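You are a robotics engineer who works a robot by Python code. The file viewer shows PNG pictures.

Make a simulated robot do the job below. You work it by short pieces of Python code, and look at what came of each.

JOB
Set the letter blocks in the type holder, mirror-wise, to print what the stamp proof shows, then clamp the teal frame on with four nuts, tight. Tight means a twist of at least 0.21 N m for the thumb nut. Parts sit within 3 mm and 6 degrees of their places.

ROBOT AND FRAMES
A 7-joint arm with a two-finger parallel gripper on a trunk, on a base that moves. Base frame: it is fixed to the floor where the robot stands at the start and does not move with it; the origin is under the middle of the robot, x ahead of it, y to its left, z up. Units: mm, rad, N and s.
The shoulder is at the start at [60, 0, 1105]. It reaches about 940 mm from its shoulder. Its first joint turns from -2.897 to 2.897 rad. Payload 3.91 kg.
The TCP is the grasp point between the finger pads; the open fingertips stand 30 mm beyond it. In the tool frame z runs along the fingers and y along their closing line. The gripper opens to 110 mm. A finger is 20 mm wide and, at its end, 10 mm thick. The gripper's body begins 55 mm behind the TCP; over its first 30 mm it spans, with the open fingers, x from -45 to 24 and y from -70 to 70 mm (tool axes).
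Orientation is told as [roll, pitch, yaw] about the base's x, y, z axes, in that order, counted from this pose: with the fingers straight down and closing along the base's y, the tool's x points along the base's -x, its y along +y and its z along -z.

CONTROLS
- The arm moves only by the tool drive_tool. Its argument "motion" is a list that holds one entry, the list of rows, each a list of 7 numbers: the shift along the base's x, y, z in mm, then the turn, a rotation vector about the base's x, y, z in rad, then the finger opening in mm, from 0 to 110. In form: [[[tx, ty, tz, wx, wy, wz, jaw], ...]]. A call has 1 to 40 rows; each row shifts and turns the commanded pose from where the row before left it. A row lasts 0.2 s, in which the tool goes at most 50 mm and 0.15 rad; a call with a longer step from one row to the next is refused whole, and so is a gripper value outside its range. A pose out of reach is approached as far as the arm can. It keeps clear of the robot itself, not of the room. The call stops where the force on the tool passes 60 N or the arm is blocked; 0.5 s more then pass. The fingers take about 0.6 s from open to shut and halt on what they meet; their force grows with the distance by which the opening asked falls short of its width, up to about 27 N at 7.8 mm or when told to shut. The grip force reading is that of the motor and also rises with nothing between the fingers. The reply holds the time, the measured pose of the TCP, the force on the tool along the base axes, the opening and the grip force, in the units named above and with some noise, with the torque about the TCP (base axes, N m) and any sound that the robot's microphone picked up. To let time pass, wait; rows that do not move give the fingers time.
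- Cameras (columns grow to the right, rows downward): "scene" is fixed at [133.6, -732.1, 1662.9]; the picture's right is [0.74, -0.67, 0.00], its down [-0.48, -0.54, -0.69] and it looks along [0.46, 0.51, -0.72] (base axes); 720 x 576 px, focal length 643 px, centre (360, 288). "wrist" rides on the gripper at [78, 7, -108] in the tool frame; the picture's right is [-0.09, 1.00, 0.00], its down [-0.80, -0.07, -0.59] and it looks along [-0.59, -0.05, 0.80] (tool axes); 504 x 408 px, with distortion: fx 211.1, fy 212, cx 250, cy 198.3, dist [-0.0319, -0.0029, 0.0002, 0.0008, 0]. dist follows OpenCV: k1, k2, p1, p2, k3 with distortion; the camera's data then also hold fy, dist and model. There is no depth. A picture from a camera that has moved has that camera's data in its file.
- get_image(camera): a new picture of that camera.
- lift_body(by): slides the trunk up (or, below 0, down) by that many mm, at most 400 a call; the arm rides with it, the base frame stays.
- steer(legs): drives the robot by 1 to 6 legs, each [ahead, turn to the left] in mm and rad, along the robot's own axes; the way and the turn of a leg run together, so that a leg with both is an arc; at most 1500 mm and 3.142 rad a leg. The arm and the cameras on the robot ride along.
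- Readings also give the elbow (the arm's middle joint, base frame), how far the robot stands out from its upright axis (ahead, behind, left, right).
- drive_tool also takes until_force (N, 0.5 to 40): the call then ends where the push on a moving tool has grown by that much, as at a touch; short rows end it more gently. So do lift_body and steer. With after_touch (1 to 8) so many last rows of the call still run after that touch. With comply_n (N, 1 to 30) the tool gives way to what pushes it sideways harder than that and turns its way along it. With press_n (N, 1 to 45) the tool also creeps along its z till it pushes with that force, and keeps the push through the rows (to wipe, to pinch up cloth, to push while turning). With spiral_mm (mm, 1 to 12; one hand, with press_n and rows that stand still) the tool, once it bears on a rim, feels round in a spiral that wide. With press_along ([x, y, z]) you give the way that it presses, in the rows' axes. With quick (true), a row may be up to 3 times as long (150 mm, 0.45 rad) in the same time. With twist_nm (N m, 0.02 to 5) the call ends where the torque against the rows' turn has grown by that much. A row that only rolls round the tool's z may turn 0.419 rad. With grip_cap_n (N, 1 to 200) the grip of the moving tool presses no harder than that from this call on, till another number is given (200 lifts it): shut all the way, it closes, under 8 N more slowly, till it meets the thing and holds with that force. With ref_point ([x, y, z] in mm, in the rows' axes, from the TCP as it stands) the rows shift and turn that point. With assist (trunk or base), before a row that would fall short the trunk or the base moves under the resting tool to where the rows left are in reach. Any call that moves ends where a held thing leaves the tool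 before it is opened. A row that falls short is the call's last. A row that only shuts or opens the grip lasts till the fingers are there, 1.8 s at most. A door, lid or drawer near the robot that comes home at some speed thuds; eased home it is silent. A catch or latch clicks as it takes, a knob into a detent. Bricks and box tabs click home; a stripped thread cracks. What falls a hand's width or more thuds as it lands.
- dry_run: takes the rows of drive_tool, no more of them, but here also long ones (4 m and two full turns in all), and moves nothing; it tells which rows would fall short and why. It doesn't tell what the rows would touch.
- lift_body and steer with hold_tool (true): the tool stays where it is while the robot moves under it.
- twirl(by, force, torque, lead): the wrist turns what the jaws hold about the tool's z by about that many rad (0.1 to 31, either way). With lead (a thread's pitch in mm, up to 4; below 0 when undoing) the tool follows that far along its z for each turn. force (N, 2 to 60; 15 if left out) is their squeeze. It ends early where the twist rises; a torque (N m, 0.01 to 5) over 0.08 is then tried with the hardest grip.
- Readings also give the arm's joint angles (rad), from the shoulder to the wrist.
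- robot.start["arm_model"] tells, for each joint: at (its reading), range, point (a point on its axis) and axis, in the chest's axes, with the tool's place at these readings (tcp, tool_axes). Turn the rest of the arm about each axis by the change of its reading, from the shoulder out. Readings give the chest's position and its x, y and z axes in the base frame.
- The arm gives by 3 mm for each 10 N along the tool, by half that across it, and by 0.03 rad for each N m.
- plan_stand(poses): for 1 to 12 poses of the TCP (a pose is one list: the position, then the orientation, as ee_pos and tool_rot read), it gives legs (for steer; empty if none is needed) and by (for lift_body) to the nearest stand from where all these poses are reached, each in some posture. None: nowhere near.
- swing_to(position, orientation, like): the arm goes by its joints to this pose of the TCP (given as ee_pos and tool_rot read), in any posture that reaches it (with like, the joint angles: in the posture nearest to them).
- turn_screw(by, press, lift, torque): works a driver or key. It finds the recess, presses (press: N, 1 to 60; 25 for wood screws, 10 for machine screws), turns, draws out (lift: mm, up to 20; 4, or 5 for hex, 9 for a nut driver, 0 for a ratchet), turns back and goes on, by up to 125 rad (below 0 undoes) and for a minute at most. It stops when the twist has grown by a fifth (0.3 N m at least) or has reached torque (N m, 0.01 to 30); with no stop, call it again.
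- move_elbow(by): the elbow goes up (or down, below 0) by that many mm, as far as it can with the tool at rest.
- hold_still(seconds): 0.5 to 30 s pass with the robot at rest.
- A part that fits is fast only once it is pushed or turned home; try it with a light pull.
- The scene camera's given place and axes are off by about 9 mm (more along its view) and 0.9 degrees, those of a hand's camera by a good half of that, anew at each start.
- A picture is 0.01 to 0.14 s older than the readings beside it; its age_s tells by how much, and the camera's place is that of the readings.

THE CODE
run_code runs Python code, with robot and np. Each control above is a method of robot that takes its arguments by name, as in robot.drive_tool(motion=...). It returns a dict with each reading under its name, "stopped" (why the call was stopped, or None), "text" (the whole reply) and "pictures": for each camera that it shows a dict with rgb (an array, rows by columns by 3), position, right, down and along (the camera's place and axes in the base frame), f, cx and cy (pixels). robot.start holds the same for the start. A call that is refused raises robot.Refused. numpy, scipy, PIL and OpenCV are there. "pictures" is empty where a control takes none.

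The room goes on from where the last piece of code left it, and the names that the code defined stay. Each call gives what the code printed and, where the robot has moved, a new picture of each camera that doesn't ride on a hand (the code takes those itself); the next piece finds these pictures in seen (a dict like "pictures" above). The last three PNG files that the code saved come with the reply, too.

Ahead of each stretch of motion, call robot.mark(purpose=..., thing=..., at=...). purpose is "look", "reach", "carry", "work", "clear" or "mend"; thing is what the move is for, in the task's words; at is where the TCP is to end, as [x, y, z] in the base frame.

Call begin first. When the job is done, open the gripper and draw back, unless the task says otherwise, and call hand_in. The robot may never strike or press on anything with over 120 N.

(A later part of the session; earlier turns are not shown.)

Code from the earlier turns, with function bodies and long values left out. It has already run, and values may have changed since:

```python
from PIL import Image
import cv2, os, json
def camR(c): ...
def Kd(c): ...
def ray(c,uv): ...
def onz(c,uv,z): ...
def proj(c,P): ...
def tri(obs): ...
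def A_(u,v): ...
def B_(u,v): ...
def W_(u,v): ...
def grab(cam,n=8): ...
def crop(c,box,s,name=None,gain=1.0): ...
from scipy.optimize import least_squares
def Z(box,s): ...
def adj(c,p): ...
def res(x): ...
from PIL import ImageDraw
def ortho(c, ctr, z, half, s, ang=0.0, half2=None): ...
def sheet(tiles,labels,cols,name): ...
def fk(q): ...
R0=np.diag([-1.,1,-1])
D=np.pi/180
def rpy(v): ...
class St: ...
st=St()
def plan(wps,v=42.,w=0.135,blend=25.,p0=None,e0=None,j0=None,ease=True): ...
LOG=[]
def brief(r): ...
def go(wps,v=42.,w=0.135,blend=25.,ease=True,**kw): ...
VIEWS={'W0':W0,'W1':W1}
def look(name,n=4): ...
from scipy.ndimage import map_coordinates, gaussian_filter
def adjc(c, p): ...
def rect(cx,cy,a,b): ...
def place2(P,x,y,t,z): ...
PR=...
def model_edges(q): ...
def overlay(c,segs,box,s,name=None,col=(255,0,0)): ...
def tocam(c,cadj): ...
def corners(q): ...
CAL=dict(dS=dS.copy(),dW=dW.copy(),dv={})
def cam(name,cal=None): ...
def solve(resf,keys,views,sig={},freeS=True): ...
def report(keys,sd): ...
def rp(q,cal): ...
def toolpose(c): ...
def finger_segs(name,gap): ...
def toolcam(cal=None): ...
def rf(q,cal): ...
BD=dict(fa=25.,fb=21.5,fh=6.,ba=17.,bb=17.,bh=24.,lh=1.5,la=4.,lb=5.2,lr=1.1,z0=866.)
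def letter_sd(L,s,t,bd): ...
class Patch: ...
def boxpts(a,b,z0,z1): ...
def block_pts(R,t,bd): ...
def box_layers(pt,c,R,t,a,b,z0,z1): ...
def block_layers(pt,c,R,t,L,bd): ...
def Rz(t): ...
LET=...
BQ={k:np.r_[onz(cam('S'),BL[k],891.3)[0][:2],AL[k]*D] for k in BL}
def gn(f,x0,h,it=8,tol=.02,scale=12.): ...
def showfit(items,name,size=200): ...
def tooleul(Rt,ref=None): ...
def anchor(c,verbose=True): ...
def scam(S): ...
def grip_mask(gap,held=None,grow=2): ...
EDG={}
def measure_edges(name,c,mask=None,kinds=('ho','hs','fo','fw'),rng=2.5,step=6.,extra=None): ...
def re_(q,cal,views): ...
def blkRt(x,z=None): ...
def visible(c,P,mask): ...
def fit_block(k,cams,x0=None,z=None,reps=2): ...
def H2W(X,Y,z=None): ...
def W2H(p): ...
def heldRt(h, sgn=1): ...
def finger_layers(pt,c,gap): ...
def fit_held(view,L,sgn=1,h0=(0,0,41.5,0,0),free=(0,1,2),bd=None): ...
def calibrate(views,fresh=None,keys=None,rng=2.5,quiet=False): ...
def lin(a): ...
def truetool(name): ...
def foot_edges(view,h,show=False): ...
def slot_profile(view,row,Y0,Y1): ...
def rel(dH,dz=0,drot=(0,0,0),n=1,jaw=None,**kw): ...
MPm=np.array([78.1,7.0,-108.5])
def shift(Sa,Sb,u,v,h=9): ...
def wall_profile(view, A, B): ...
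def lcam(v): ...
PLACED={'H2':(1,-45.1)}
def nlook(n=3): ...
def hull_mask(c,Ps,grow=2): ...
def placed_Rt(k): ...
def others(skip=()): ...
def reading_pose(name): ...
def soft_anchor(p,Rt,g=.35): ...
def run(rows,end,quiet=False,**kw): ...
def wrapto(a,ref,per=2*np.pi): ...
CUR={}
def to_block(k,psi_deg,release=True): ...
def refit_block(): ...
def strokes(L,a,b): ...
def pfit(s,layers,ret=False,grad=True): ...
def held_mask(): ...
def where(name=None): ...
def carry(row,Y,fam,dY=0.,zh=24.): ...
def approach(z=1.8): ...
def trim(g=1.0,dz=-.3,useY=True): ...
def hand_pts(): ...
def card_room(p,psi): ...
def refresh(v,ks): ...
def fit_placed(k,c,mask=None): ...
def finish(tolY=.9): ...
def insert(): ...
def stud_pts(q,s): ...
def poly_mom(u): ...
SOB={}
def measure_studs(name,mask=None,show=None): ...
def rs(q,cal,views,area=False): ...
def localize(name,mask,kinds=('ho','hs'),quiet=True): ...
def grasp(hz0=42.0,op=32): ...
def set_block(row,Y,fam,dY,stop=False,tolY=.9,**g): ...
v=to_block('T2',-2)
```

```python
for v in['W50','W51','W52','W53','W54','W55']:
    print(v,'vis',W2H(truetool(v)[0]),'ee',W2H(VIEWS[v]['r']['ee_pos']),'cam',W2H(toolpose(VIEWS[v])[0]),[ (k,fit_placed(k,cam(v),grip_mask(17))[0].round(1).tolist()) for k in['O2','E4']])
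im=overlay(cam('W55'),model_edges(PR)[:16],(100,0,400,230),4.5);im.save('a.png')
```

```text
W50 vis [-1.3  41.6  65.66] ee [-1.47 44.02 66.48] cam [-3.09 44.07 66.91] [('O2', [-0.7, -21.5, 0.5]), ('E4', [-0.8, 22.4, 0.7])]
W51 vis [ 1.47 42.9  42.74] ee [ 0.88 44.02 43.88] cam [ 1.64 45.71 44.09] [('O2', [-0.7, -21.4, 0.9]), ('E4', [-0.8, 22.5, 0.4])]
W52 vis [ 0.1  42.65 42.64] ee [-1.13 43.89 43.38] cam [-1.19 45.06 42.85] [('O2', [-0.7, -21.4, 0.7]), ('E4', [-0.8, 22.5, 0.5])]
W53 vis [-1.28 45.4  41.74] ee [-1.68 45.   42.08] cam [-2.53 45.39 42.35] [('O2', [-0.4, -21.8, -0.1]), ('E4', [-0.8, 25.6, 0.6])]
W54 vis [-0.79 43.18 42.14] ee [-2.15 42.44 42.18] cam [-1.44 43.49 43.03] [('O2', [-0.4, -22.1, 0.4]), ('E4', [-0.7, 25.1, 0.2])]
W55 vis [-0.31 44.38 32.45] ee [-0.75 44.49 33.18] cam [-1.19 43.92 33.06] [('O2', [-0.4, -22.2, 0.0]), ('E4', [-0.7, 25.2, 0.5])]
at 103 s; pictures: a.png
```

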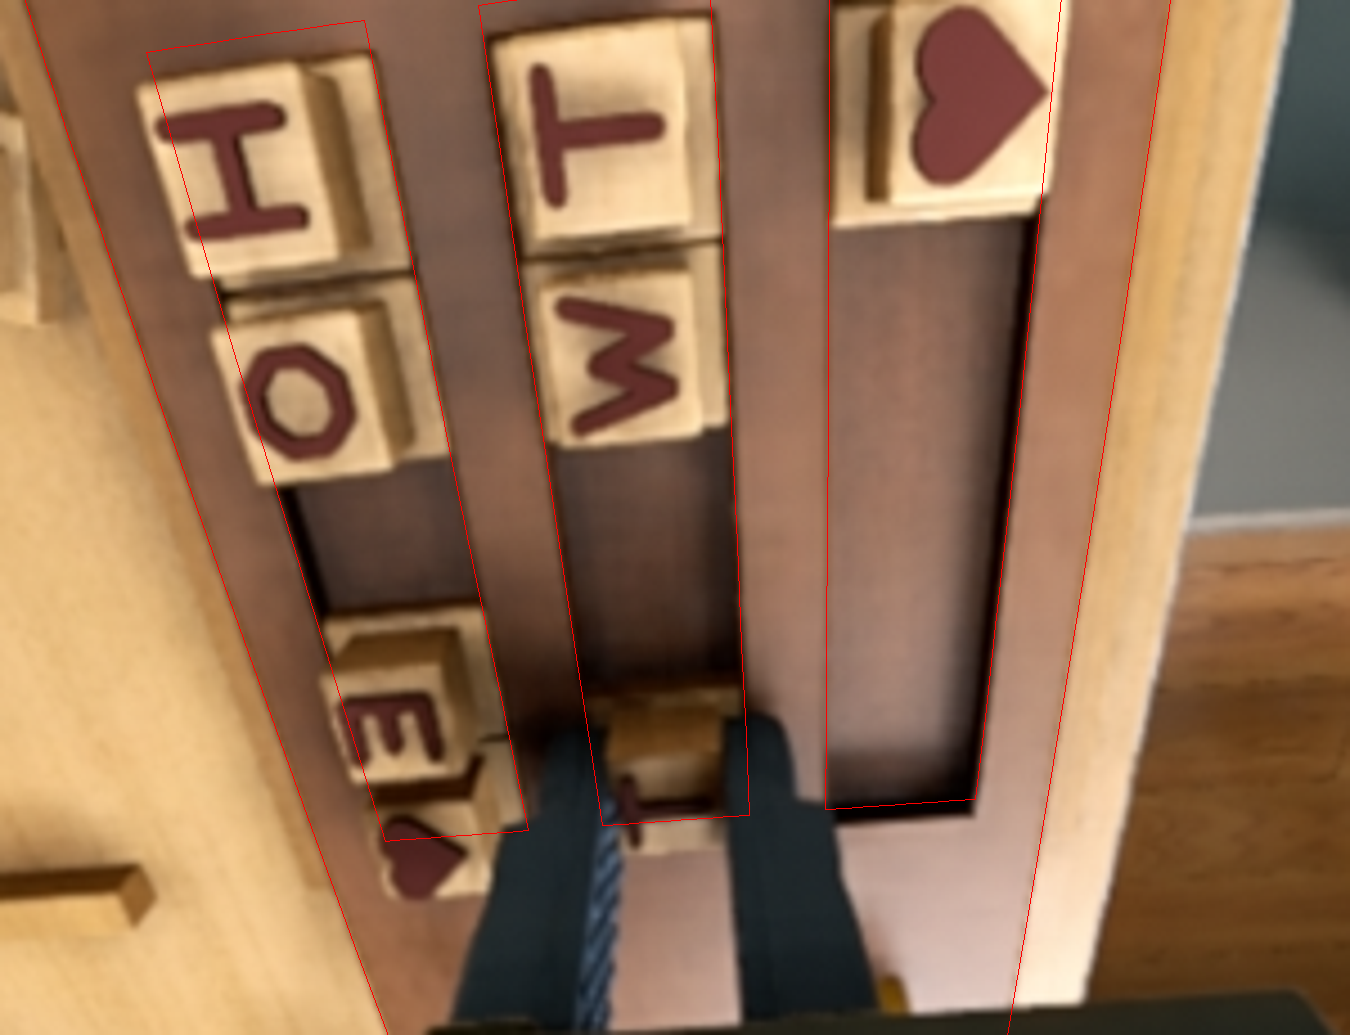

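```python
_g=np.arange(-8,8.01,.25);_S,_T=np.meshgrid(_g,_g)
LSH={L:np.c_[_T[m],_S[m]] for L in 'HOMETWh' for m in [letter_sd(L,_S,_T,BD)<0]}
LOFF={}   # measured letter-centroid place (holder X,Y) per block
def letter_xy(k):
    if k in LOFF: return LOFF[k]
    row,Y=PLACED[k];return np.array([row*PR['sp']-.3,Y])+LSH[LET[k]].mean(0)
ZL=lambda:PR['hz']-8+BD['bh']+.62*BD['lh']
LOB={}
def measure_letters(name,ks,gmask):
    c=cam(name);img=np.asarray(c['rgb'],np.float32);H_,W_2=img.shape[:2];out=[]
    for k in ks:
        xy=letter_xy(k);sh=LSH[LET[k]]-LSH[LET[k]].mean(0)+xy
        P=place2(sh,PR['hx'],PR['hy'],PR['ht'],ZL());q=(P-c['position'])@camR(c).T
        if q[:,2].min()<20 or (np.hypot(q[:,0],q[:,1])/q[:,2]).max()>1.5: continue
        u=proj(c,P);c0=u.mean(0);J=proj(c,[H2W(*xy,ZL()),H2W(xy[0]+1,xy[1],ZL()),H2W(xy[0],xy[1]+1,ZL())]);A0=abs(np.linalg.det(J[1:]-J[0]))*len(sh)/16
        lo=np.floor(u.min(0)-9).astype(int);hi=np.ceil(u.max(0)+10).astype(int)
        if lo.min()<-5 or hi[0]>W_2 or hi[1]>H_: continue
        lo=np.maximum(lo,0);ui=np.round(u).astype(int)
        if gmask is not None and gmask[ui[:,1],ui[:,0]].any(): continue
        p_=cv2.resize(img[lo[1]:hi[1],lo[0]:hi[0]],None,fx=3,fy=3,interpolation=cv2.INTER_CUBIC)+8
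        m=((p_[...,0]/p_[...,1]>1.5)&(p_[...,2]/p_[...,1]>.8)).astype(np.uint8);m=cv2.morphologyEx(m,cv2.MORPH_OPEN,np.ones((3,3)))
        n,lab,stt,cen=cv2.connectedComponentsWithStats(m)
        if n<2: continue
        cs_=(cen[1:]+.5)/3-.5+lo;ar=stt[1:,4]/9/A0;j=np.argmin(np.linalg.norm(cs_-c0,axis=1)+50*((ar<.6)|(ar>1.7)))
        ext=stt[j+1,2:4]/3/(np.ptp(u,axis=0)+1)
        if .6<ar[j]<1.7 and np.linalg.norm(cs_[j]-c0)<9 and .8<ext.min() and ext.max()<1.25: out.append((k,cs_[j],J[0]-c0))
    LOB[name]=out;return out
def rl(cal,name):
    c=cam(name,cal)
    r=np.concatenate([np.zeros(0)]+[(proj(c,H2W(*letter_xy(k),ZL()))[0]-dd-cc)/.7 for k,cc,dd in LOB.get(name,[])])
    return np.sign(r)*np.sqrt(4*np.log1p(r*r/4))
def localize(name,mask,kinds=('ho','hs'),quiet=True,ks=None,gmask=None):
    V=VIEWS[name];V['mask']=mask
    if ks is None: ks=V.get('ks',[k for k in PLACED if k!=CUR.get('k')])
    V['ks']=ks
    if gmask is None: gmask=grip_mask(V['r']['finger_gap'],grow=2)
    Rt=rpy(V['r']['tool_rot']).as_matrix()@R0
    d=camR(V)@(np.array(V['r']['ee_pos'])+Rt@MPm-V['position']);m0=np.r_[d/2,0,0,0]
    CAL['dv'][name]=m0.copy()
    for it in range(2):
        measure_studs(name,mask);measure_letters(name,ks,gmask);ns=len(SOB[name])+len(LOB[name])
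        for rng in(((0,2.5) if ns>=2 else (5,3)) if it==0 else (1.5,1.5)):
            if rng: measure_edges(name,cam(name),mask,kinds=kinds,rng=rng)
            def f(x):
                cal=dict(CAL);cal['dv']={**CAL['dv'],name:x}
                return np.r_[re_(PR,cal,[name]) if rng and len(EDG[name]) else [],rs(PR,cal,[name])*.7,rl(cal,name),(x-m0)/np.r_[[.9]*3,[.002]*3]]
            o=least_squares(lambda y:f(y-1),CAL['dv'][name]+1,x_scale=[1,1,1,.005,.005,.005],diff_step=1e-5);CAL['dv'][name]=o.x-1
    V['loc']=(len(EDG[name]),len(SOB[name]),len(LOB[name]),round(float(np.sqrt(np.mean(o.fun**2))),2))
    return truetool(name)
def letter_obs(name):
    c=cam(name);return {k:W2H(onz(c,cc+dd,ZL())[0])[:2] for k,cc,dd in LOB[name]}
order=list(PLACED);allobs={}
hist={'W20':2,'W21':2,'W23':2,'W26':3,'W27':3,'W31':3,'W34':4,'W35':4,'W36':4,'W39':5,'W40':5,'W41':5,'W44':6,'W45':6,'W47':6,'W50':7,'W51':7,'W52':7,'W53':7,'W54':7,'W55':7}
for v,n in hist.items():
    old=W2H(truetool(v)[0]);p,Rt=localize(v,VIEWS[v]['mask'],ks=order[:n]);ob=letter_obs(v)
    print(v,VIEWS[v]['loc'],W2H(p),'change',(W2H(p)-old).round(1),{k:(o_-letter_xy(k)).round(1).tolist() for k,o_ in ob.items()})
    for k,o_ in ob.items(): allobs.setdefault(k,[]).append(o_)
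```

```text
W20 (203, 0, 0, 0.54) [  0.63 -42.67  65.17] change [ 0. -0. -0.] {}
W21 (207, 0, 1, 0.56) [  0.97 -42.47  44.72] change [-0. -0.  0.] {'O2': [0.0, 0.6]}
W23 (209, 0, 1, 0.59) [ -0.32 -44.1   33.06] change [-0.  -0.1  0. ] {'O2': [-0.2, 0.5]}
W26 (175, 0, 0, 0.44) [  1.58 -21.1   66.32] change [ 0. -0. -0.] {}
W27 (181, 0, 0, 0.52) [ -0.52 -20.76  42.96] change [0. 0. 0.] {}
W31 (188, 0, 0, 0.56) [  0.3  -22.12  33.48] change [ 0.  0. -0.] {}
W34 (62, 2, 0, 0.59) [-39.6  -45.57  65.67] change [ 0. -0.  0.] {}
W35 (59, 2, 0, 0.56) [-40.61 -44.01  42.75] change [ 0. -0.  0.] {}
W36 (58, 2, 0, 0.52) [-40.17 -44.44  33.1 ] change [ 0. -0.  0.] {}
W39 (153, 0, 1, 0.52) [39.95 41.18 65.72] change [ 0.  -0.2  0.1] {'h1': [0.4, 0.3]}
W40 (152, 0, 2, 0.55) [39.01 43.08 45.07] change [ 0.  -0.2  0.1] {'T1': [0.1, 0.2], 'MW': [0.3, 0.1]}
W41 (158, 0, 1, 0.62) [39.24 44.66 33.96] change [ 0.  -0.1  0.1] {'MW': [0.3, 0.1]}
W44 (119, 0, 1, 0.53) [39.63 20.3  66.74] change [ 0.  -0.2  0.1] {'h1': [0.3, 0.4]}
W45 (124, 0, 1, 0.5) [39.81 20.85 42.28] change [ 0.  -0.2  0.1] {'h1': [0.4, 0.1]}
W47 (128, 0, 3, 0.57) [38.94 23.   33.63] change [-0.  -0.2  0.1] {'MW': [0.3, 0.2], 'h1': [0.4, 0.1], 'h2': [-0.0, -0.3]}
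W50 (135, 0, 1, 0.53) [-1.28 41.44 65.7 ] change [ 0.  -0.2  0. ] {'h1': [0.1, 0.2]}
W51 (133, 0, 0, 0.61) [ 1.47 42.83 42.76] change [ 0.  -0.1  0. ] {}
W52 (133, 0, 0, 0.57) [ 0.12 42.59 42.65] change [ 0.  -0.1  0. ] {}
W53 (131, 0, 0, 0.51) [-1.26 45.4  41.75] change [0. 0. 0.] {}
W54 (128, 0, 0, 0.6) [-0.77 43.19 42.14] change [0. 0. 0.] {}
W55 (135, 0, 1, 0.64) [-0.32 41.5  32.37] change [-0.  -2.9 -0.1] {'MW': [-0.0, 0.1]}
at 103 s; pictures: none, as the robot has not moved
```

```python
def measure_letters(name,ks,gmask,dbg=None):
    c=cam(name);img=np.asarray(c['rgb'],np.float32);H_,W_2=img.shape[:2];out=[]
    for k in ks:
        xy=letter_xy(k);sh=LSH[LET[k]]-LSH[LET[k]].mean(0)+xy
        P=place2(sh,PR['hx'],PR['hy'],PR['ht'],ZL());q=(P-c['position'])@camR(c).T
        if q[:,2].min()<20 or (np.hypot(q[:,0],q[:,1])/q[:,2]).max()>1.5: continue
        u=proj(c,P);c0=u.mean(0);J=proj(c,[H2W(*xy,ZL()),H2W(xy[0]+1,xy[1],ZL()),H2W(xy[0],xy[1]+1,ZL())]);A0=abs(np.linalg.det(J[1:]-J[0]))*len(sh)/16
        lo=np.floor(u.min(0)-9).astype(int);hi=np.ceil(u.max(0)+10).astype(int)
        if lo.min()<-8 or hi[0]>W_2 or hi[1]>H_: continue
        lo=np.maximum(lo,0);ui=np.round(u).astype(int)
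        if gmask is not None and gmask[ui[:,1],ui[:,0]].any(): continue
        p_=cv2.resize(img[lo[1]:hi[1],lo[0]:hi[0]],None,fx=3,fy=3,interpolation=cv2.INTER_CUBIC)+8
        sc_=np.clip((p_[...,0]+1.0*p_[...,2])/p_[...,1]-2.05,0,.45)/.45*(p_[...,0]>45)
        # match the drawn letter against that score
        T=np.zeros(sc_.shape,np.float32);uu=np.round((u-lo+.5)*3-.5).astype(int);okk=(uu>=0).all(1);T[uu[okk,1],uu[okk,0]]=1
        T=cv2.GaussianBlur(cv2.morphologyEx(T,cv2.MORPH_CLOSE,np.ones((4,4)) if False else np.ones((3,3))),(0,0),1.5)
        mg=21;Tc=T[mg:-mg,mg:-mg];R_=cv2.matchTemplate(sc_.astype(np.float32),Tc,cv2.TM_CCOEFF_NORMED);iy,ix=np.unravel_index(np.argmax(R_),R_.shape)
        if dbg is not None: dbg.append((cv2.resize(np.dstack([sc_*255]*3).astype(np.float32),(160,160)),'%s %s %.2f'%(name,k,R_.max())))
        if R_.max()<.6 or min(ix,iy)==0 or ix==R_.shape[1]-1 or iy==R_.shape[0]-1: continue
        sub=lambda a,b,c_:.5*(a-c_)/(a-2*b+c_)
        dx=ix-mg+sub(*R_[iy,ix-1:ix+2]);dy=iy-mg+sub(*R_[iy-1:iy+2,ix])
        out.append((k,c0+np.array([dx,dy])/3,J[0]-c0))
    LOB[name]=out;return out
dbg=[];allobs={}
for v,n in hist.items():
    old=W2H(truetool(v)[0]);p,Rt=localize(v,VIEWS[v]['mask'],ks=order[:n]);ob=letter_obs(v)
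    print(v,VIEWS[v]['loc'],W2H(p),'change',(W2H(p)-old).round(1),{k:(o_-letter_xy(k)).round(1).tolist() for k,o_ in ob.items()})
    for k,o_ in ob.items(): allobs.setdefault(k,[]).append(o_)
    if v in('W31','W35','W45','W54'): measure_letters(v,order[:n],grip_mask(17),dbg)
sheet([d_[0] for d_ in dbg],[d_[1] for d_ in dbg],8,'a.png')
```

```text
W20 (203, 0, 2, 0.54) [  0.63 -42.69  65.18] change [ 0. -0.  0.] {'H2': [-0.1, 0.1], 'O2': [-0.3, 0.3]}
W21 (207, 0, 1, 0.55) [  0.98 -42.45  44.72] change [ 0.  0. -0.] {'O2': [-0.1, 0.2]}
W23 (209, 0, 1, 0.59) [ -0.32 -44.07  33.05] change [ 0.  0. -0.] {'O2': [-0.2, 0.2]}
W26 (175, 0, 1, 0.44) [  1.58 -21.1   66.33] change [ 0. -0.  0.] {'O2': [-0.2, 0.2]}
W27 (181, 0, 1, 0.52) [ -0.52 -20.76  42.97] change [-0.  0.  0.] {'O2': [-0.1, 0.3]}
W31 (188, 0, 2, 0.56) [  0.3  -22.12  33.5 ] change [ 0. -0.  0.] {'O2': [-0.2, 0.2], 'T1': [0.0, 0.1]}
W34 (61, 2, 3, 0.58) [-39.62 -45.59  65.75] change [-0.  -0.   0.1] {'H2': [-0.2, -0.6], 'O2': [-0.3, -0.4], 'T1': [-0.1, -0.6]}
W35 (59, 2, 3, 0.58) [-40.62 -44.02  42.82] change [-0.  -0.   0.1] {'H2': [-0.3, -0.7], 'O2': [-0.4, -0.6], 'T1': [-0.1, -0.7]}
W36 (58, 2, 2, 0.54) [-40.17 -44.45  33.15] change [-0. -0.  0.] {'H2': [-0.3, -0.9], 'O2': [-0.4, -0.6]}
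W39 (152, 0, 5, 0.54) [39.96 40.87 65.87] change [ 0.  -0.3  0.2] {'H2': [-0.0, 0.1], 'O2': [-0.0, 0.3], 'T1': [0.1, 0.3], 'MW': [0.6, 0.2], 'h1': [0.5, 0.1]}
W40 (151, 0, 4, 0.56) [39.02 42.92 45.11] change [ 0.  -0.2  0. ] {'H2': [0.0, 0.1], 'O2': [-0.1, 0.2], 'T1': [0.1, 0.2], 'MW': [0.6, 0.1]}
W41 (158, 0, 3, 0.63) [39.27 44.51 34.01] change [ 0.  -0.2  0. ] {'H2': [-0.0, 0.1], 'O2': [-0.1, 0.3], 'MW': [0.6, 0.2]}
W44 (120, 0, 5, 0.55) [39.67 19.89 66.85] change [ 0.  -0.4  0.1] {'H2': [-0.0, 0.2], 'O2': [-0.1, 0.4], 'T1': [0.1, 0.3], 'MW': [0.5, 0.2], 'h1': [0.4, 0.1]}
W45 (124, 0, 5, 0.51) [39.82 20.62 42.35] change [ 0.  -0.2  0.1] {'H2': [-0.1, 0.1], 'O2': [-0.2, 0.2], 'T1': [0.1, 0.2], 'MW': [0.5, 0.1], 'h1': [0.5, 0.0]}
W47 (128, 0, 6, 0.59) [38.97 22.8  33.68] change [ 0.  -0.2  0.1] {'H2': [-0.1, 0.1], 'O2': [-0.2, 0.3], 'T1': [0.1, 0.2], 'MW': [0.6, 0.1], 'h1': [0.6, 0.0], 'h2': [-0.3, -0.7]}
W50 (135, 0, 7, 0.56) [-1.24 41.25 65.78] change [ 0.  -0.2  0.1] {'H2': [-0.3, 0.1], 'O2': [-0.5, 0.3], 'T1': [-0.1, 0.2], 'MW': [0.4, 0.2], 'h1': [0.2, 0.2], 'h2': [-0.5, -0.9], 'E4': [-0.4, -1.1]}
W51 (133, 0, 6, 0.64) [ 1.51 42.37 42.82] change [ 0.  -0.5  0.1] {'H2': [-0.2, 0.0], 'O2': [-0.3, 0.2], 'T1': [-0.0, 0.1], 'MW': [0.4, 0.0], 'h1': [0.4, 0.3], 'E4': [-0.5, -1.2]}
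W52 (133, 0, 6, 0.6) [ 0.15 42.15 42.71] change [ 0.  -0.4  0.1] {'H2': [-0.3, 0.0], 'O2': [-0.4, 0.2], 'T1': [-0.0, 0.1], 'MW': [0.4, 0.1], 'h1': [0.3, 0.3], 'E4': [-0.4, -1.2]}
W53 (134, 0, 6, 0.63) [-1.23 41.89 41.75] change [ 0.  -3.5 -0. ] {'H2': [-0.3, 0.0], 'O2': [-0.4, 0.2], 'T1': [-0.1, 0.2], 'MW': [0.4, 0.1], 'h1': [0.3, 0.4], 'E4': [-0.5, -1.1]}
W54 (130, 0, 6, 0.67) [-0.76 40.08 42.12] change [ 0.  -3.1 -0. ] {'H2': [-0.2, 0.1], 'O2': [-0.3, 0.2], 'T1': [0.0, 0.2], 'MW': [0.4, 0.1], 'h1': [0.3, 0.1], 'E4': [-0.4, -1.1]}
W55 (135, 0, 5, 0.67) [-0.28 41.22 32.43] change [ 0.  -0.3  0.1] {'H2': [-0.2, 0.1], 'O2': [-0.4, 0.2], 'T1': [-0.0, 0.2], 'MW': [0.4, 0.1], 'E4': [-0.4, -1.2]}
at 103 s; pictures: a.png
```

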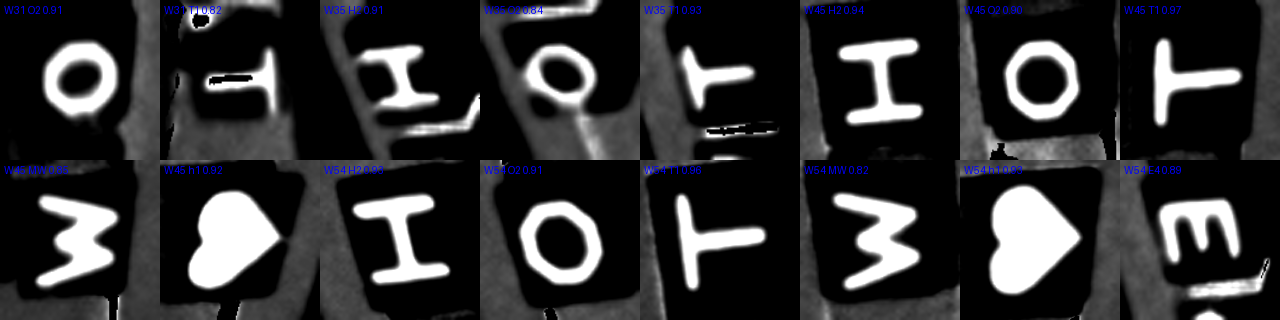

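```python
ZL=lambda:PR['hz']-8+BD['bh']+.62*BD['lh']-.6
robot.mark(purpose="carry",thing="letter block T",at=(st.p+Rz(PR['ht'])@[0,3.4,0]).round(1).tolist())
r=rel((0,3.5),0.2,n=3,until_force=4)
where();PLACED['T2']=(0,round(float(CUR['b'][1]),2));print(PLACED)
v=CUR['v'];print({k:(o_-letter_xy(k)).round(1).tolist() for k,o_ in letter_obs(v).items()})
def topview(v,name,ctr=(0,0),half=62,s=9):
    t=ortho(cam(v),H2W(*ctr),PR['hz'],half,s,PR['ht'],half+4);im=Image.fromarray(np.clip(t,0,255).astype(np.uint8));d=ImageDraw.Draw(im)
    for row in(-1,0,1):
        x0,x1=[(half+4-(y-ctr[1]))*s for y in(PR['sl']/2,-PR['sl']/2)];y0,y1=[(half-(row*PR['sp']+x-ctr[0]))*s for x in(PR['sw']/2,-PR['sw']/2)]
        d.rectangle([x0,y0,x1,y1],outline=(0,0,255))
    im.save(name)
topview(v,'a.png')
def flange(v,X,y0=-58,y1=58):
    c=cam(v);img=lin(c['rgb']).mean(2);ys=np.arange(y0,y1,.1)
    P=np.array([[H2W(X+x,y,PR['hz']-.1) for x in np.linspace(-.8,.8,5)] for y in ys]);u=proj(c,P.reshape(-1,3)).astype(np.float32).reshape(*P.shape[:2],2)
    pf=cv2.remap(img,u[...,0],u[...,1],cv2.INTER_CUBIC).mean(1);g=np.gradient(gaussian_filter(pf,2))*10
    return [(round(float(ys[i]),1),int(g[i])) for i in range(1,len(g)-1) if abs(g[i])>15 and abs(g[i])>=max(abs(g[i-1]),abs(g[i+1]))]
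for vv in[v,'W51']: print(flange(vv,PR['sp']-11.3))
```

```text
ee [547.5, -192.6, 918.5] rot [0.0, 0.001, 1.354] F [0.6, -0.6, 0.6] T [-0.04, -0.03, 0.0] gap 16.8 grip 24.3 stop None
  W56 (137, 0, 5, 0.63) block [-0.03 44.55 -8.56] to go [-0.09 -1.25] turn [ 0.1  -0.02  0.06]
{'H2': (1, -44.85), 'O2': (1, -22.2), 'T1': (0, -44.69), 'MW': (0, -22.73), 'h1': (-1, -44.45), 'h2': (1, 44.74), 'E4': (1, 23.15), 'T2': (0, 44.55)}
{'H2': [-0.0, 0.1], 'O2': [-0.1, 0.3], 'T1': [0.0, 0.2], 'MW': [0.5, 0.2], 'E4': [-0.2, -0.9]}
[(-57.7, 59), (-56.3, -19), (-55.2, 96), (-53.9, -16), (-34.0, -57), (-32.3, 55), (-12.4, 15), (-11.1, -89), (11.6, 29), (53.2, -29)]
[(-56.4, -24), (-55.2, 109), (-53.9, -15), (-34.0, -81), (-32.3, 73), (-11.4, -85), (11.6, 39), (34.4, 16), (55.2, -30)]
at 104 s; pictures: scene, a.png
```

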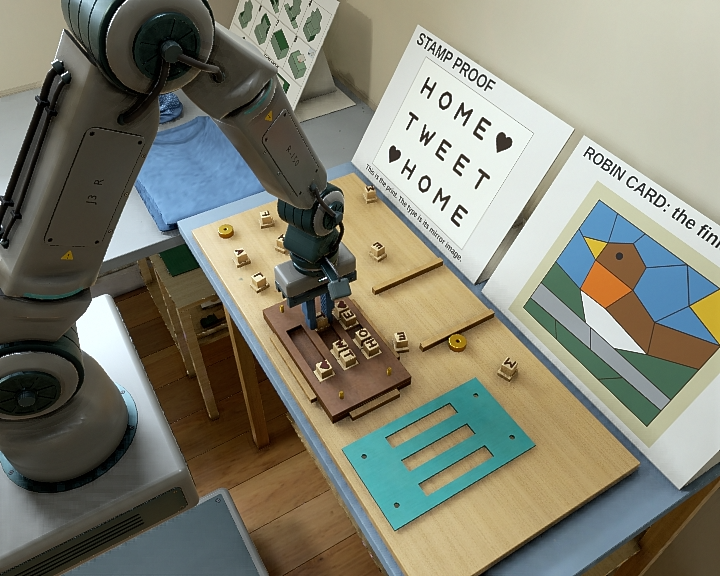

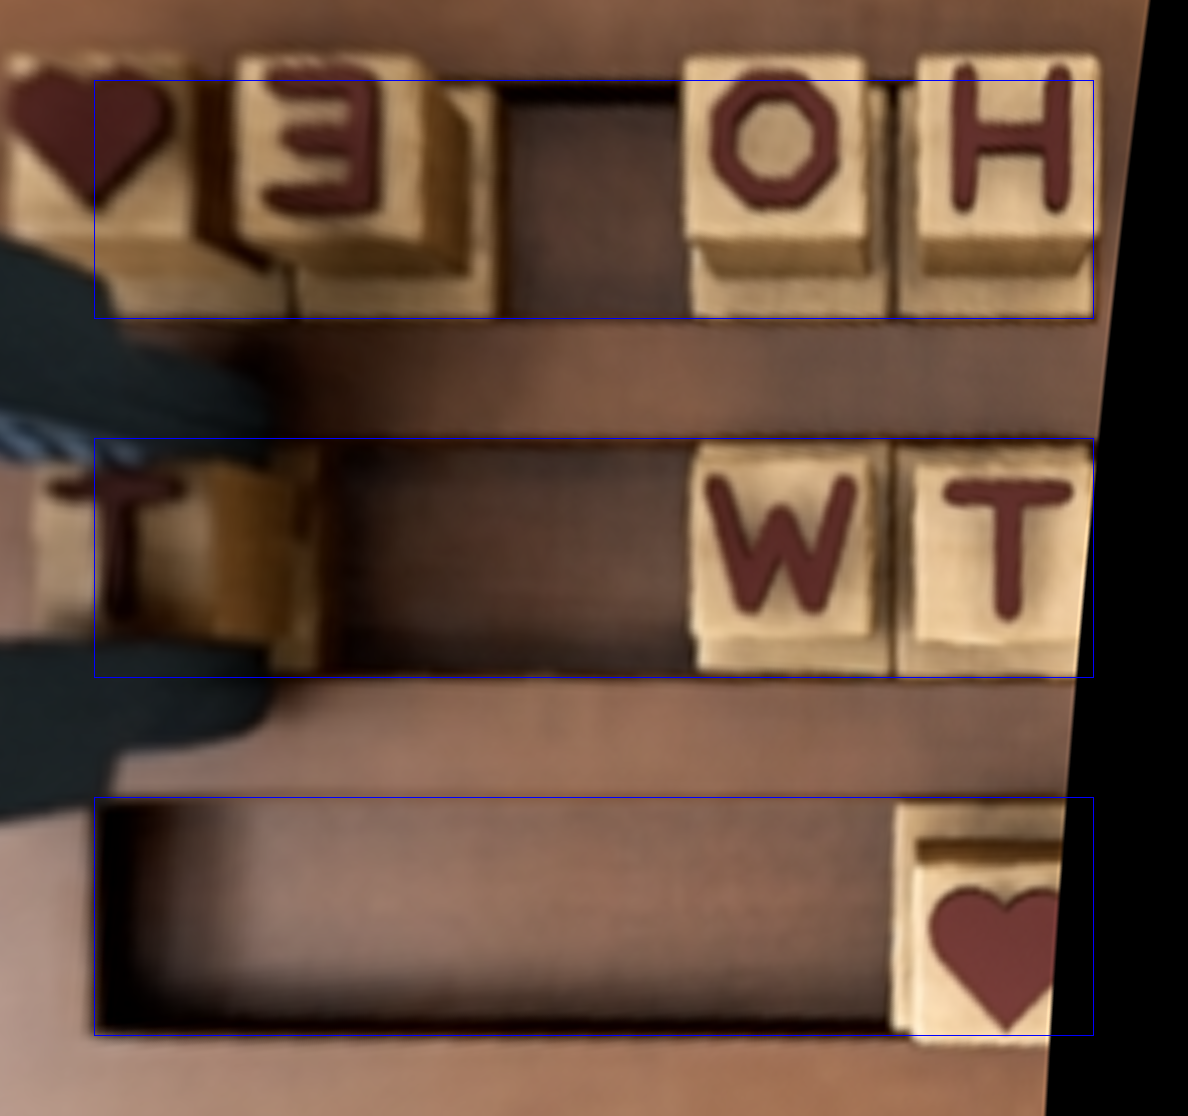

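```python
PLACED.update(H2=(1,-44.7),O2=(1,-21.95),T1=(0,-44.5),MW=(0,-22.55),h1=(-1,-44.3),h2=(1,44.2),E4=(1,22.4),T2=(0,44.3))
LOFF['MW']=letter_xy('MW')+[.5,0];LOFF['h1']=letter_xy('h1')+[.4,0]
_grasp=grasp
def grasp(**k):
    _grasp(**k);CUR['h'][0]+=.3
v=to_block('E2',35)
crop(VIEWS[v],(0,0,504,260),3,'b.png');print(CUR['ok'],CUR['sgn'])
if CUR['ok']:
    set_block(0,23.3,'B',-2.0);print({k:(o_-letter_xy(k)).round(1).tolist() for k,o_ in letter_obs(CUR['v']).items()})
```

```text
ee [643.9, -104.3, 933.5] rot [0.002, -0.001, 0.604] F [0.7, -0.5, 0.5] T [0.0, 0.02, 0.01] gap 31.0 grip 0.2 stop None
E2 W57 fit [ 645.83 -104.73] -55.3 moved [0.96 1.91] -0.2 rms 15.6
True -1
  ee [645.4, -106.5, 906.9] rot [0.002, 0.001, 0.606] F [0.3, 0.0, 0.3] T [0.03, 0.01, 0.01] gap 17.2 grip 23.4 stop None
 held [ 0.02 -0.09 41.34] 12.0
  ee [541.5, -216.7, 952.1] rot [-0.001, 0.004, 1.355] F [0.9, 0.0, 0.9] T [-0.03, -0.03, -0.03] gap 17.2 grip 23.6 stop None
  W59 (106, 0, 6, 0.52) block [-0.66 19.21 24.11] to go [0.54 2.09] turn [ 0.11 -0.32  0.06]
  ee [543.2, -214.0, 927.3] rot [0.0, 0.004, 1.355] F [-0.8, 0.2, -0.1] T [0.02, -0.01, -0.02] gap 17.2 grip 23.5 stop None
  W60 (112, 0, 5, 0.6) block [ 0.25 21.93  1.82] to go [-0.37 -0.63] turn [ 0.05 -0.21  0.11]
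  ee [542.4, -215.6, 927.7] rot [-0.001, 0.004, 1.354] F [-0.1, -0.4, 0.7] T [0.01, -0.02, 0.02] gap 17.2 grip 23.8 stop stopped in row 5: the force on the tool changed by as much as was asked
  W61 (106, 0, 5, 0.58) block [ 0.09 21.05 -0.99] to go [-0.21  0.25] turn [ 0.13 -0.21  0.15]
NOT IN {'H2': (1, -44.7), 'O2': (1, -21.95), 'T1': (0, -44.5), 'MW': (0, -22.55), 'h1': (-1, -44.3), 'h2': (1, 44.2), 'E4': (1, 22.4), 'T2': (0, 44.3)}
{'H2': [-0.0, 0.0], 'O2': [-0.2, 0.2], 'T1': [0.0, 0.1], 'MW': [-0.2, 0.1], 'h1': [-0.2, 0.0]}
at 113 s; pictures: scene, b.png, a.png
```

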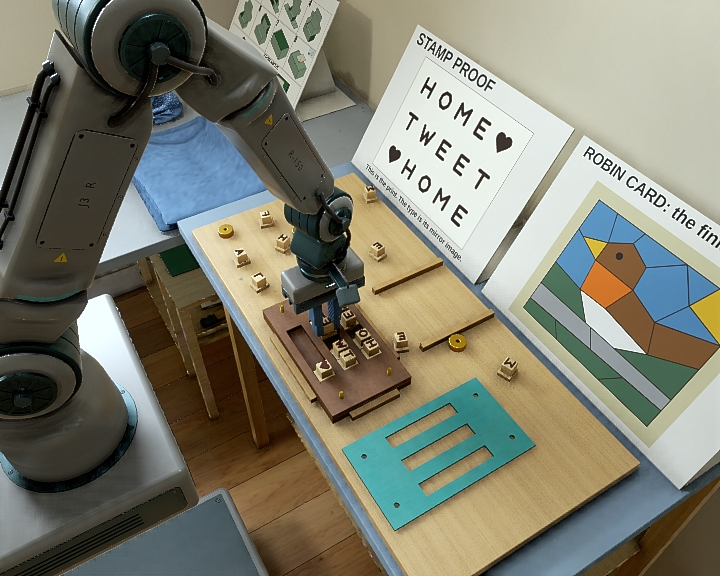

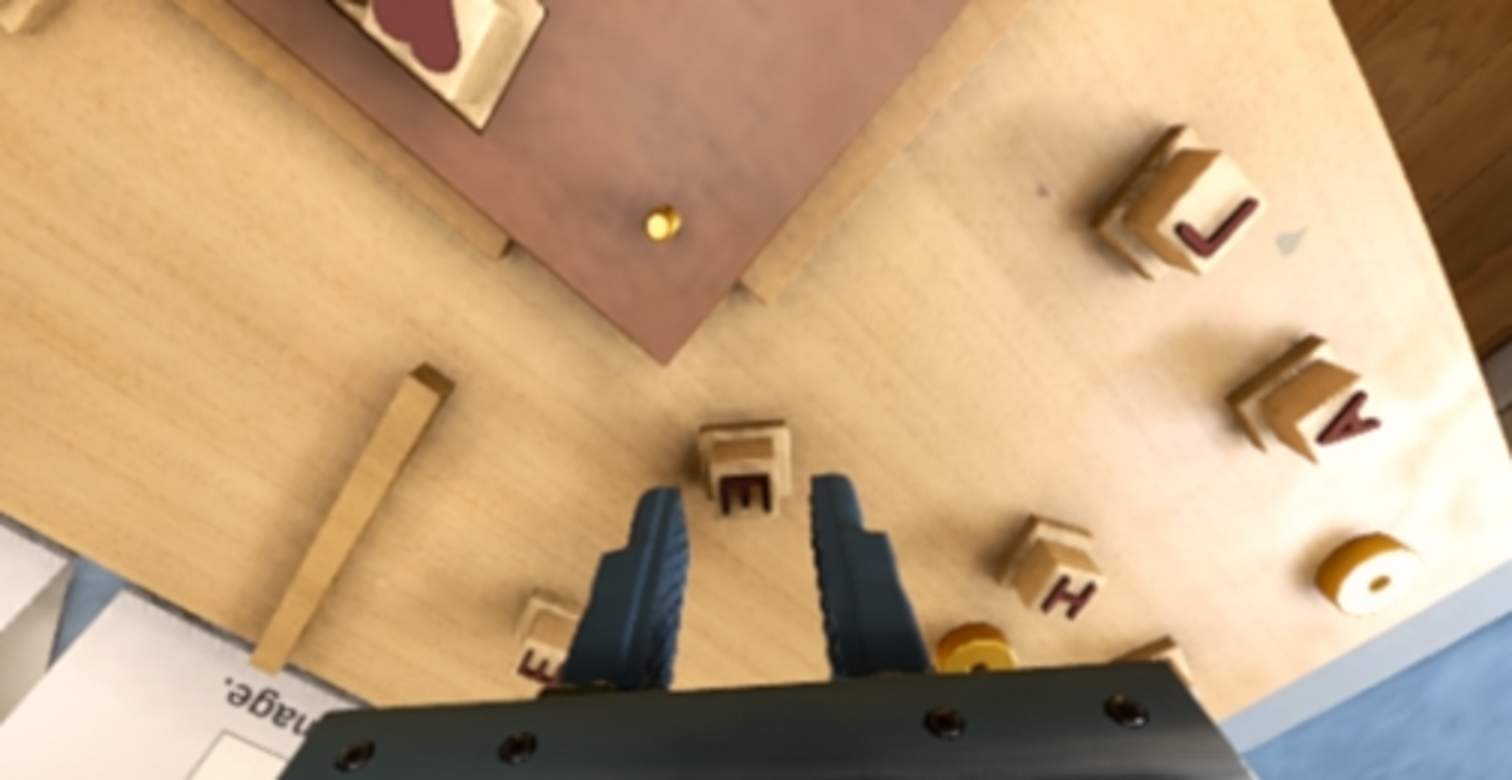

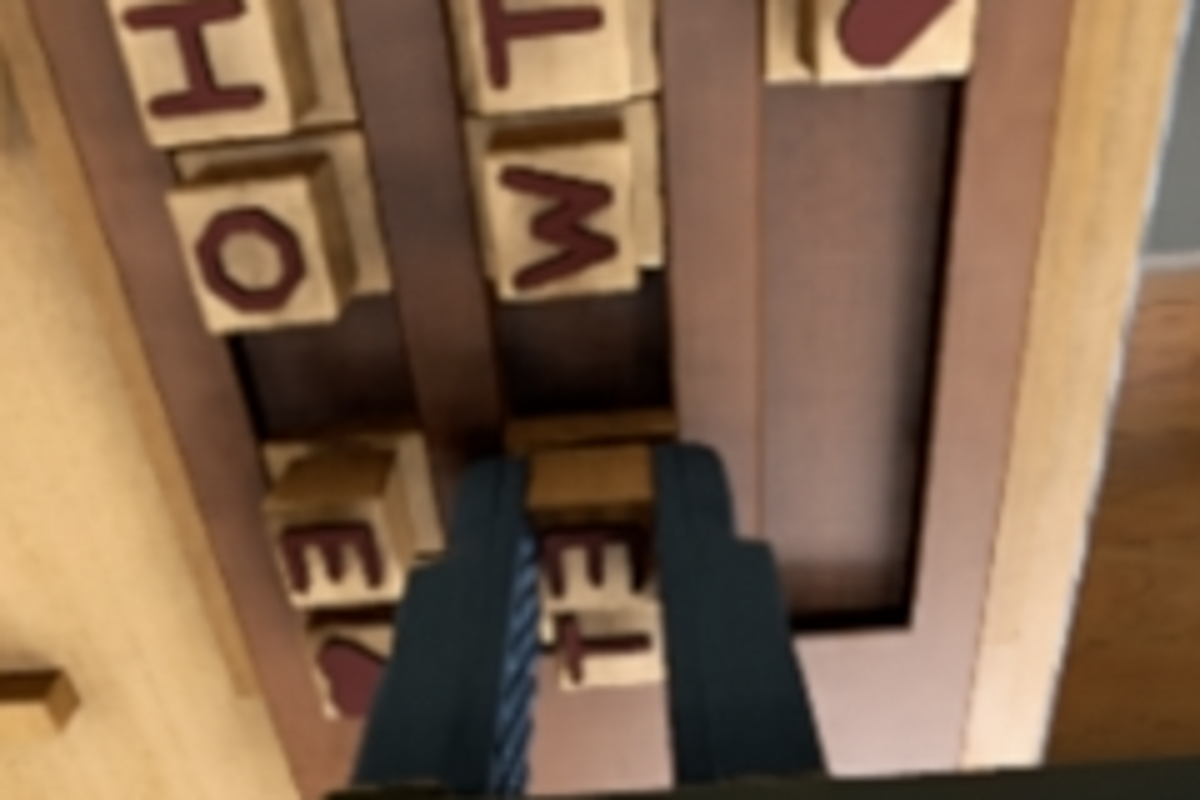

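```python
print(LOG[-1])
T=[];Ls=[]
for v in['W40','W46','W54','W60','W61']:
    t=np.asarray(crop(lin(VIEWS[v]['rgb'])**.33*41,(222,138,278,172),10),np.float32);T.append(t);Ls.append(v)
    c=cam(v);tc=toolcam();img=np.asarray(c['rgb'],np.float32)
    # foot's side edges by yellowness, in tool y
    yel=(img[...,1]-img[...,2])/(img.sum(2)+15);ys=np.arange(-16,16,.1)
    P=np.array([[(10.8,y,z) for z in np.linspace(35.5,39,5)] for y in ys]);u=proj(tc,P.reshape(-1,3)).astype(np.float32).reshape(*P.shape[:2],2)
    pf=cv2.remap(yel,u[...,0],u[...,1],cv2.INTER_CUBIC).mean(1);g=np.gradient(gaussian_filter(pf,3))
    row=1 if v in('W40','W46') else 0
    print(v,'foot y',ys[np.argmax(g[:70])].round(1),ys[250+np.argmin(g[250:])].round(1),'slot',slot_profile(v,row,-8,6),W2H(truetool(v)[0]))
sheet(T,Ls,3,'a.png')
```

```text
clock: 113.0
ee_pos: [542.4, -215.6, 927.7]
tool_rot: [-0.001, 0.004, 1.354]
contact_force: [-0.1, -0.4, 0.7]
ft_torque: [0.01, -0.02, 0.02]
finger_gap: 17.2
grip_force: 23.8
joint angles: [0.168, 0.452, 0.258, 2.271, -0.272, 0.445, -1.262]
elbow: [358.5, -217.9, 1430.1]
joints allow a turn about the tool's z of: [5.585, -2.618]
trunk travel left (down, up): [-550.0, 60.0]
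robot x, y, heading: [114.0, -137.0, -0.22]
stands out: [492.0, 250.0, 258.0, 258.0]
chest position: [111.6, -138.9, 1105.6]
chest axes: [[0.9756, -0.2194, 0.0], [0.2194, 0.9756, 0.0], [0.0, 0.0, 1.0]]
stopped in row 5: the force on the tool changed by as much as was asked; the commanded pose now lies on the row's line, as far along as the tool got
W40 foot y -14.7 12.4 slot [-14.02  13.5 ] [39.02 42.92 45.11]
W46 foot y -13.9 12.6 slot [-13.98  13.41] [38.87 21.85 41.63]
W54 foot y -14.1 12.2 slot [-13.88  13.65] [-0.76 40.08 42.12]
W60 foot y -13.9 13.2 slot [-13.87  13.62] [-0.08 22.39 43.16]
W61 foot y -13.7 13.0 slot [-13.84  13.67] [-0.3  21.52 40.35]
at 113 s; pictures: a.png
```

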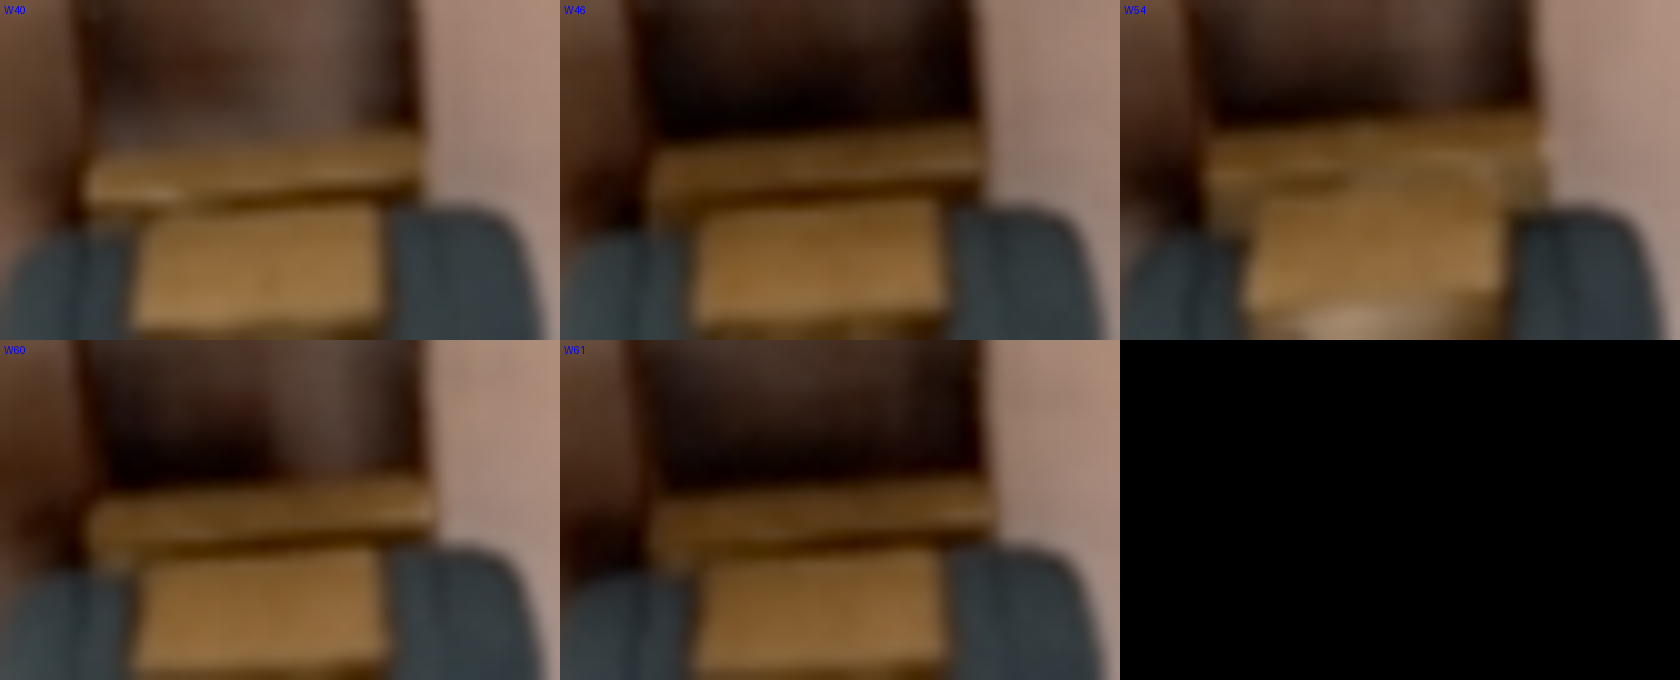

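```python
r=rel((0.6,0),0.5,n=1);where()
t=crop(lin(VIEWS[CUR['v']]['rgb'])**.33*41,(222,138,278,172),14,'b.png')
if .4<CUR['b'][0]<1.0:
    CUR['err'][0]=0
    print(insert(),PLACED)
    crop(VIEWS[CUR['v']],(130,70,370,230),5,'a.png')
```

```text
ee [542.7, -215.7, 925.9] rot [0.0, 0.004, 1.355] F [0.2, 0.6, 0.8] T [0.0, 0.03, 0.03] gap 17.2 grip 23.0 stop None
  W62 (99, 0, 5, 0.52) block [ 0.92 20.73 -1.02] to go [-1.04  0.57] turn [ 0.02 -0.23  0.14]
  ee [542.6, -215.6, 925.6] rot [0.0, 0.004, 1.354] F [0.3, 0.3, 0.5] T [-0.04, 0.02, -0.01] gap 17.2 grip 23.8 stop stopped in row 3: the force on the tool changed by as much as was asked; th
  W63 (98, 0, 5, 0.53) block [ 0.85 20.74 -1.36] to go [-0.97  0.56] turn [ 0.02 -0.24  0.14]
False {'H2': (1, -44.7), 'O2': (1, -21.95), 'T1': (0, -44.5), 'MW': (0, -22.55), 'h1': (-1, -44.3), 'h2': (1, 44.2), 'E4': (1, 22.4), 'T2': (0, 44.3)}
at 115 s; pictures: scene, b.png, a.png
```

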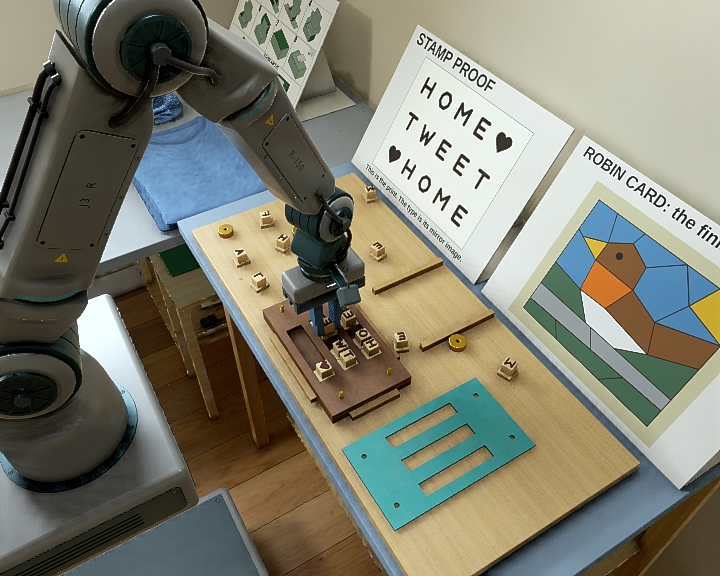

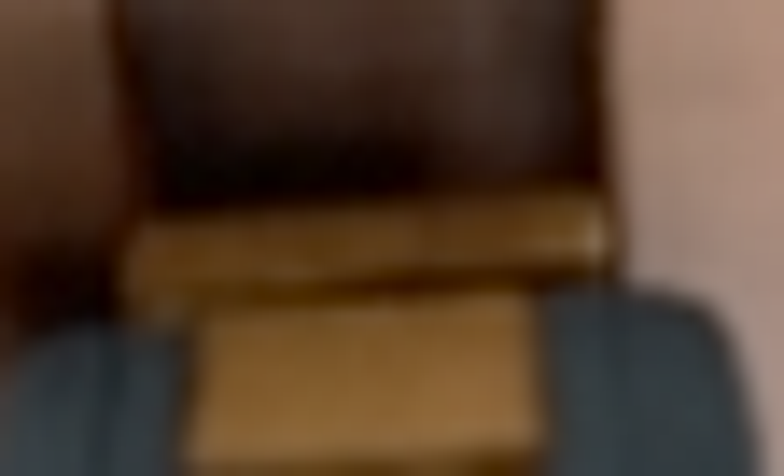

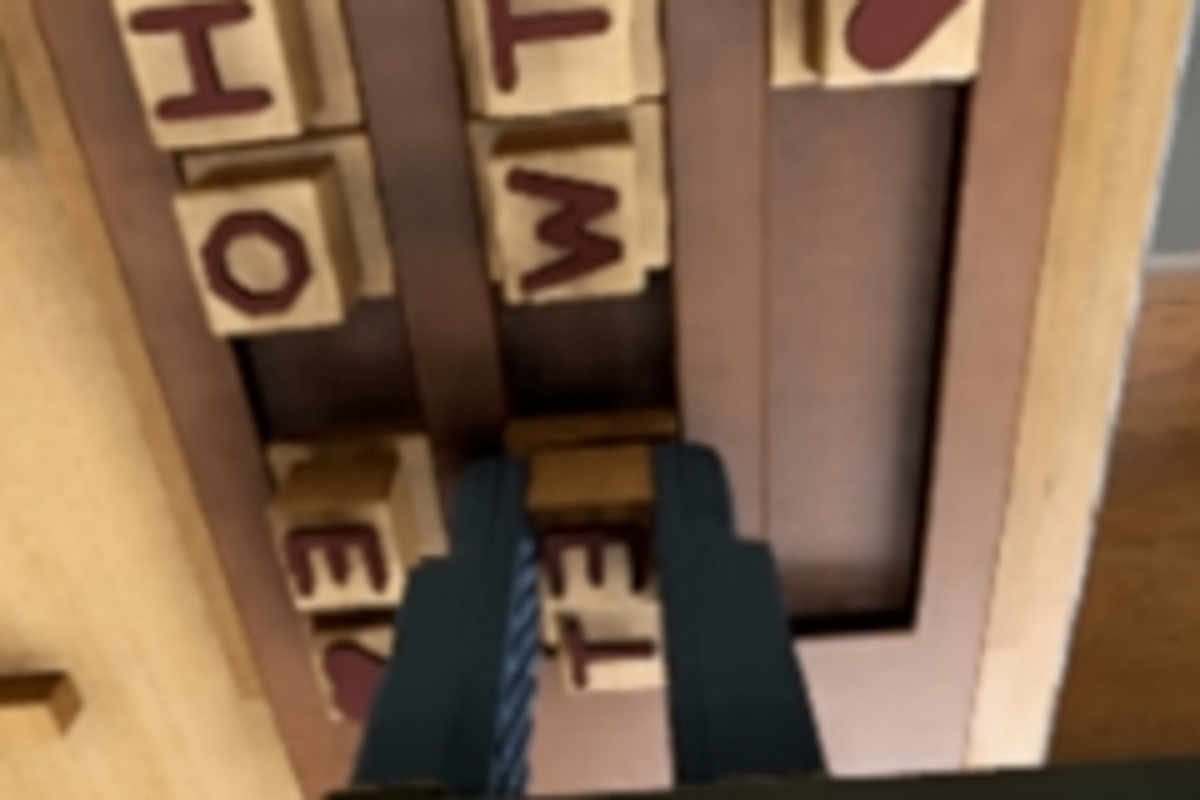

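```python
def held_yaw(v,h):
    """turn of the held block about tool z, from its three long edges that face the camera"""
    c=toolcam();img=np.asarray(VIEWS[v]['rgb'],np.float32).mean(2);out=[]
    for xe,z,yw in[(BD['fb']/2,h[2],10.5),(BD['fb']/2,h[2]-BD['fh'],10.5),(BD['bb']/2,h[2]-BD['bh'],6.5)]:
        xs=np.arange(-2.2,2.21,.1)+xe+h[0];ys=np.linspace(-yw,yw,43);best=[]
        angs=np.arange(-4,4.01,.2)
        for a_ in angs:
            P=np.stack(np.broadcast_arrays(xs[:,None]-np.tan(a_*D)*ys[None,:],ys[None,:],np.full((1,1),z)),-1)
            u=proj(c,P.reshape(-1,3)).astype(np.float32).reshape(*P.shape[:2],2)
            pf=cv2.remap(img,u[...,0],u[...,1],cv2.INTER_CUBIC).mean(1);g=np.gradient(gaussian_filter(pf,1.))*10
            best.append(np.mean((g*np.hanning(len(g)))**2))
        best=np.array(best);i=np.argmax(best);out.append((round(float(angs[i]),1),int(best[i]**.5)))
    return out
for v,hh in[('W6',(0,0,41.2)),('W14',(-.3,0,41.6)),('W20',(-.4,0,41.4)),('W26',(-.2,0,41.6)),('W39',(0,0,42.3)),('W40',(0,0,42.3)),('W44',(.3,0,41.2)),('W46',(.3,0,41.2)),('W50',(0,0,40.9)),('W54',(0,0,40.9)),('W58',CUR['h']),('W59',CUR['h']),('W60',CUR['h']),('W61',CUR['h']),('W63',CUR['h'])]:
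    print(v,VIEWS[v]['r']['finger_gap'],held_yaw(v,hh))
c=cam('W63');print('T bar',W2H(onz(c,Z((130,70),5)(575,650),ZL())[0]))
topview('W63','a.png',ctr=(0,20),half=32,s=16)
```

```text
W6 17.0 [(-0.2, 42), (-1.0, 10), (-0.2, 16)]
W14 16.8 [(0.2, 43), (-0.6, 14), (-0.8, 17)]
W20 16.9 [(0.2, 43), (-1.0, 13), (-1.0, 14)]
W26 17.0 [(0.2, 40), (-1.0, 8), (4.0, 12)]
W39 17.2 [(-1.0, 3), (-0.4, 16), (0.4, 15)]
W40 17.2 [(0.6, 3), (-0.6, 9), (0.0, 12)]
W44 16.9 [(0.2, 10), (0.0, 21), (0.4, 17)]
W46 16.9 [(0.2, 8), (0.4, 8), (0.8, 12)]
W50 16.8 [(-4.0, 5), (0.0, 12), (-2.8, 5)]
W54 16.8 [(4.0, 4), (1.2, 2), (-3.6, 5)]
W58 17.2 [(0.0, 9), (0.0, 12), (-0.2, 8)]
W59 17.2 [(-0.2, 11), (0.0, 16), (0.6, 17)]
W60 17.2 [(0.0, 6), (0.6, 6), (1.0, 12)]
W61 17.2 [(0.6, 6), (1.0, 4), (0.6, 10)]
W63 17.2 [(0.2, 5), (0.8, 4), (0.6, 9)]
T bar [ 5.65 41.3  18.5 ]
at 115 s; pictures: a.png
```

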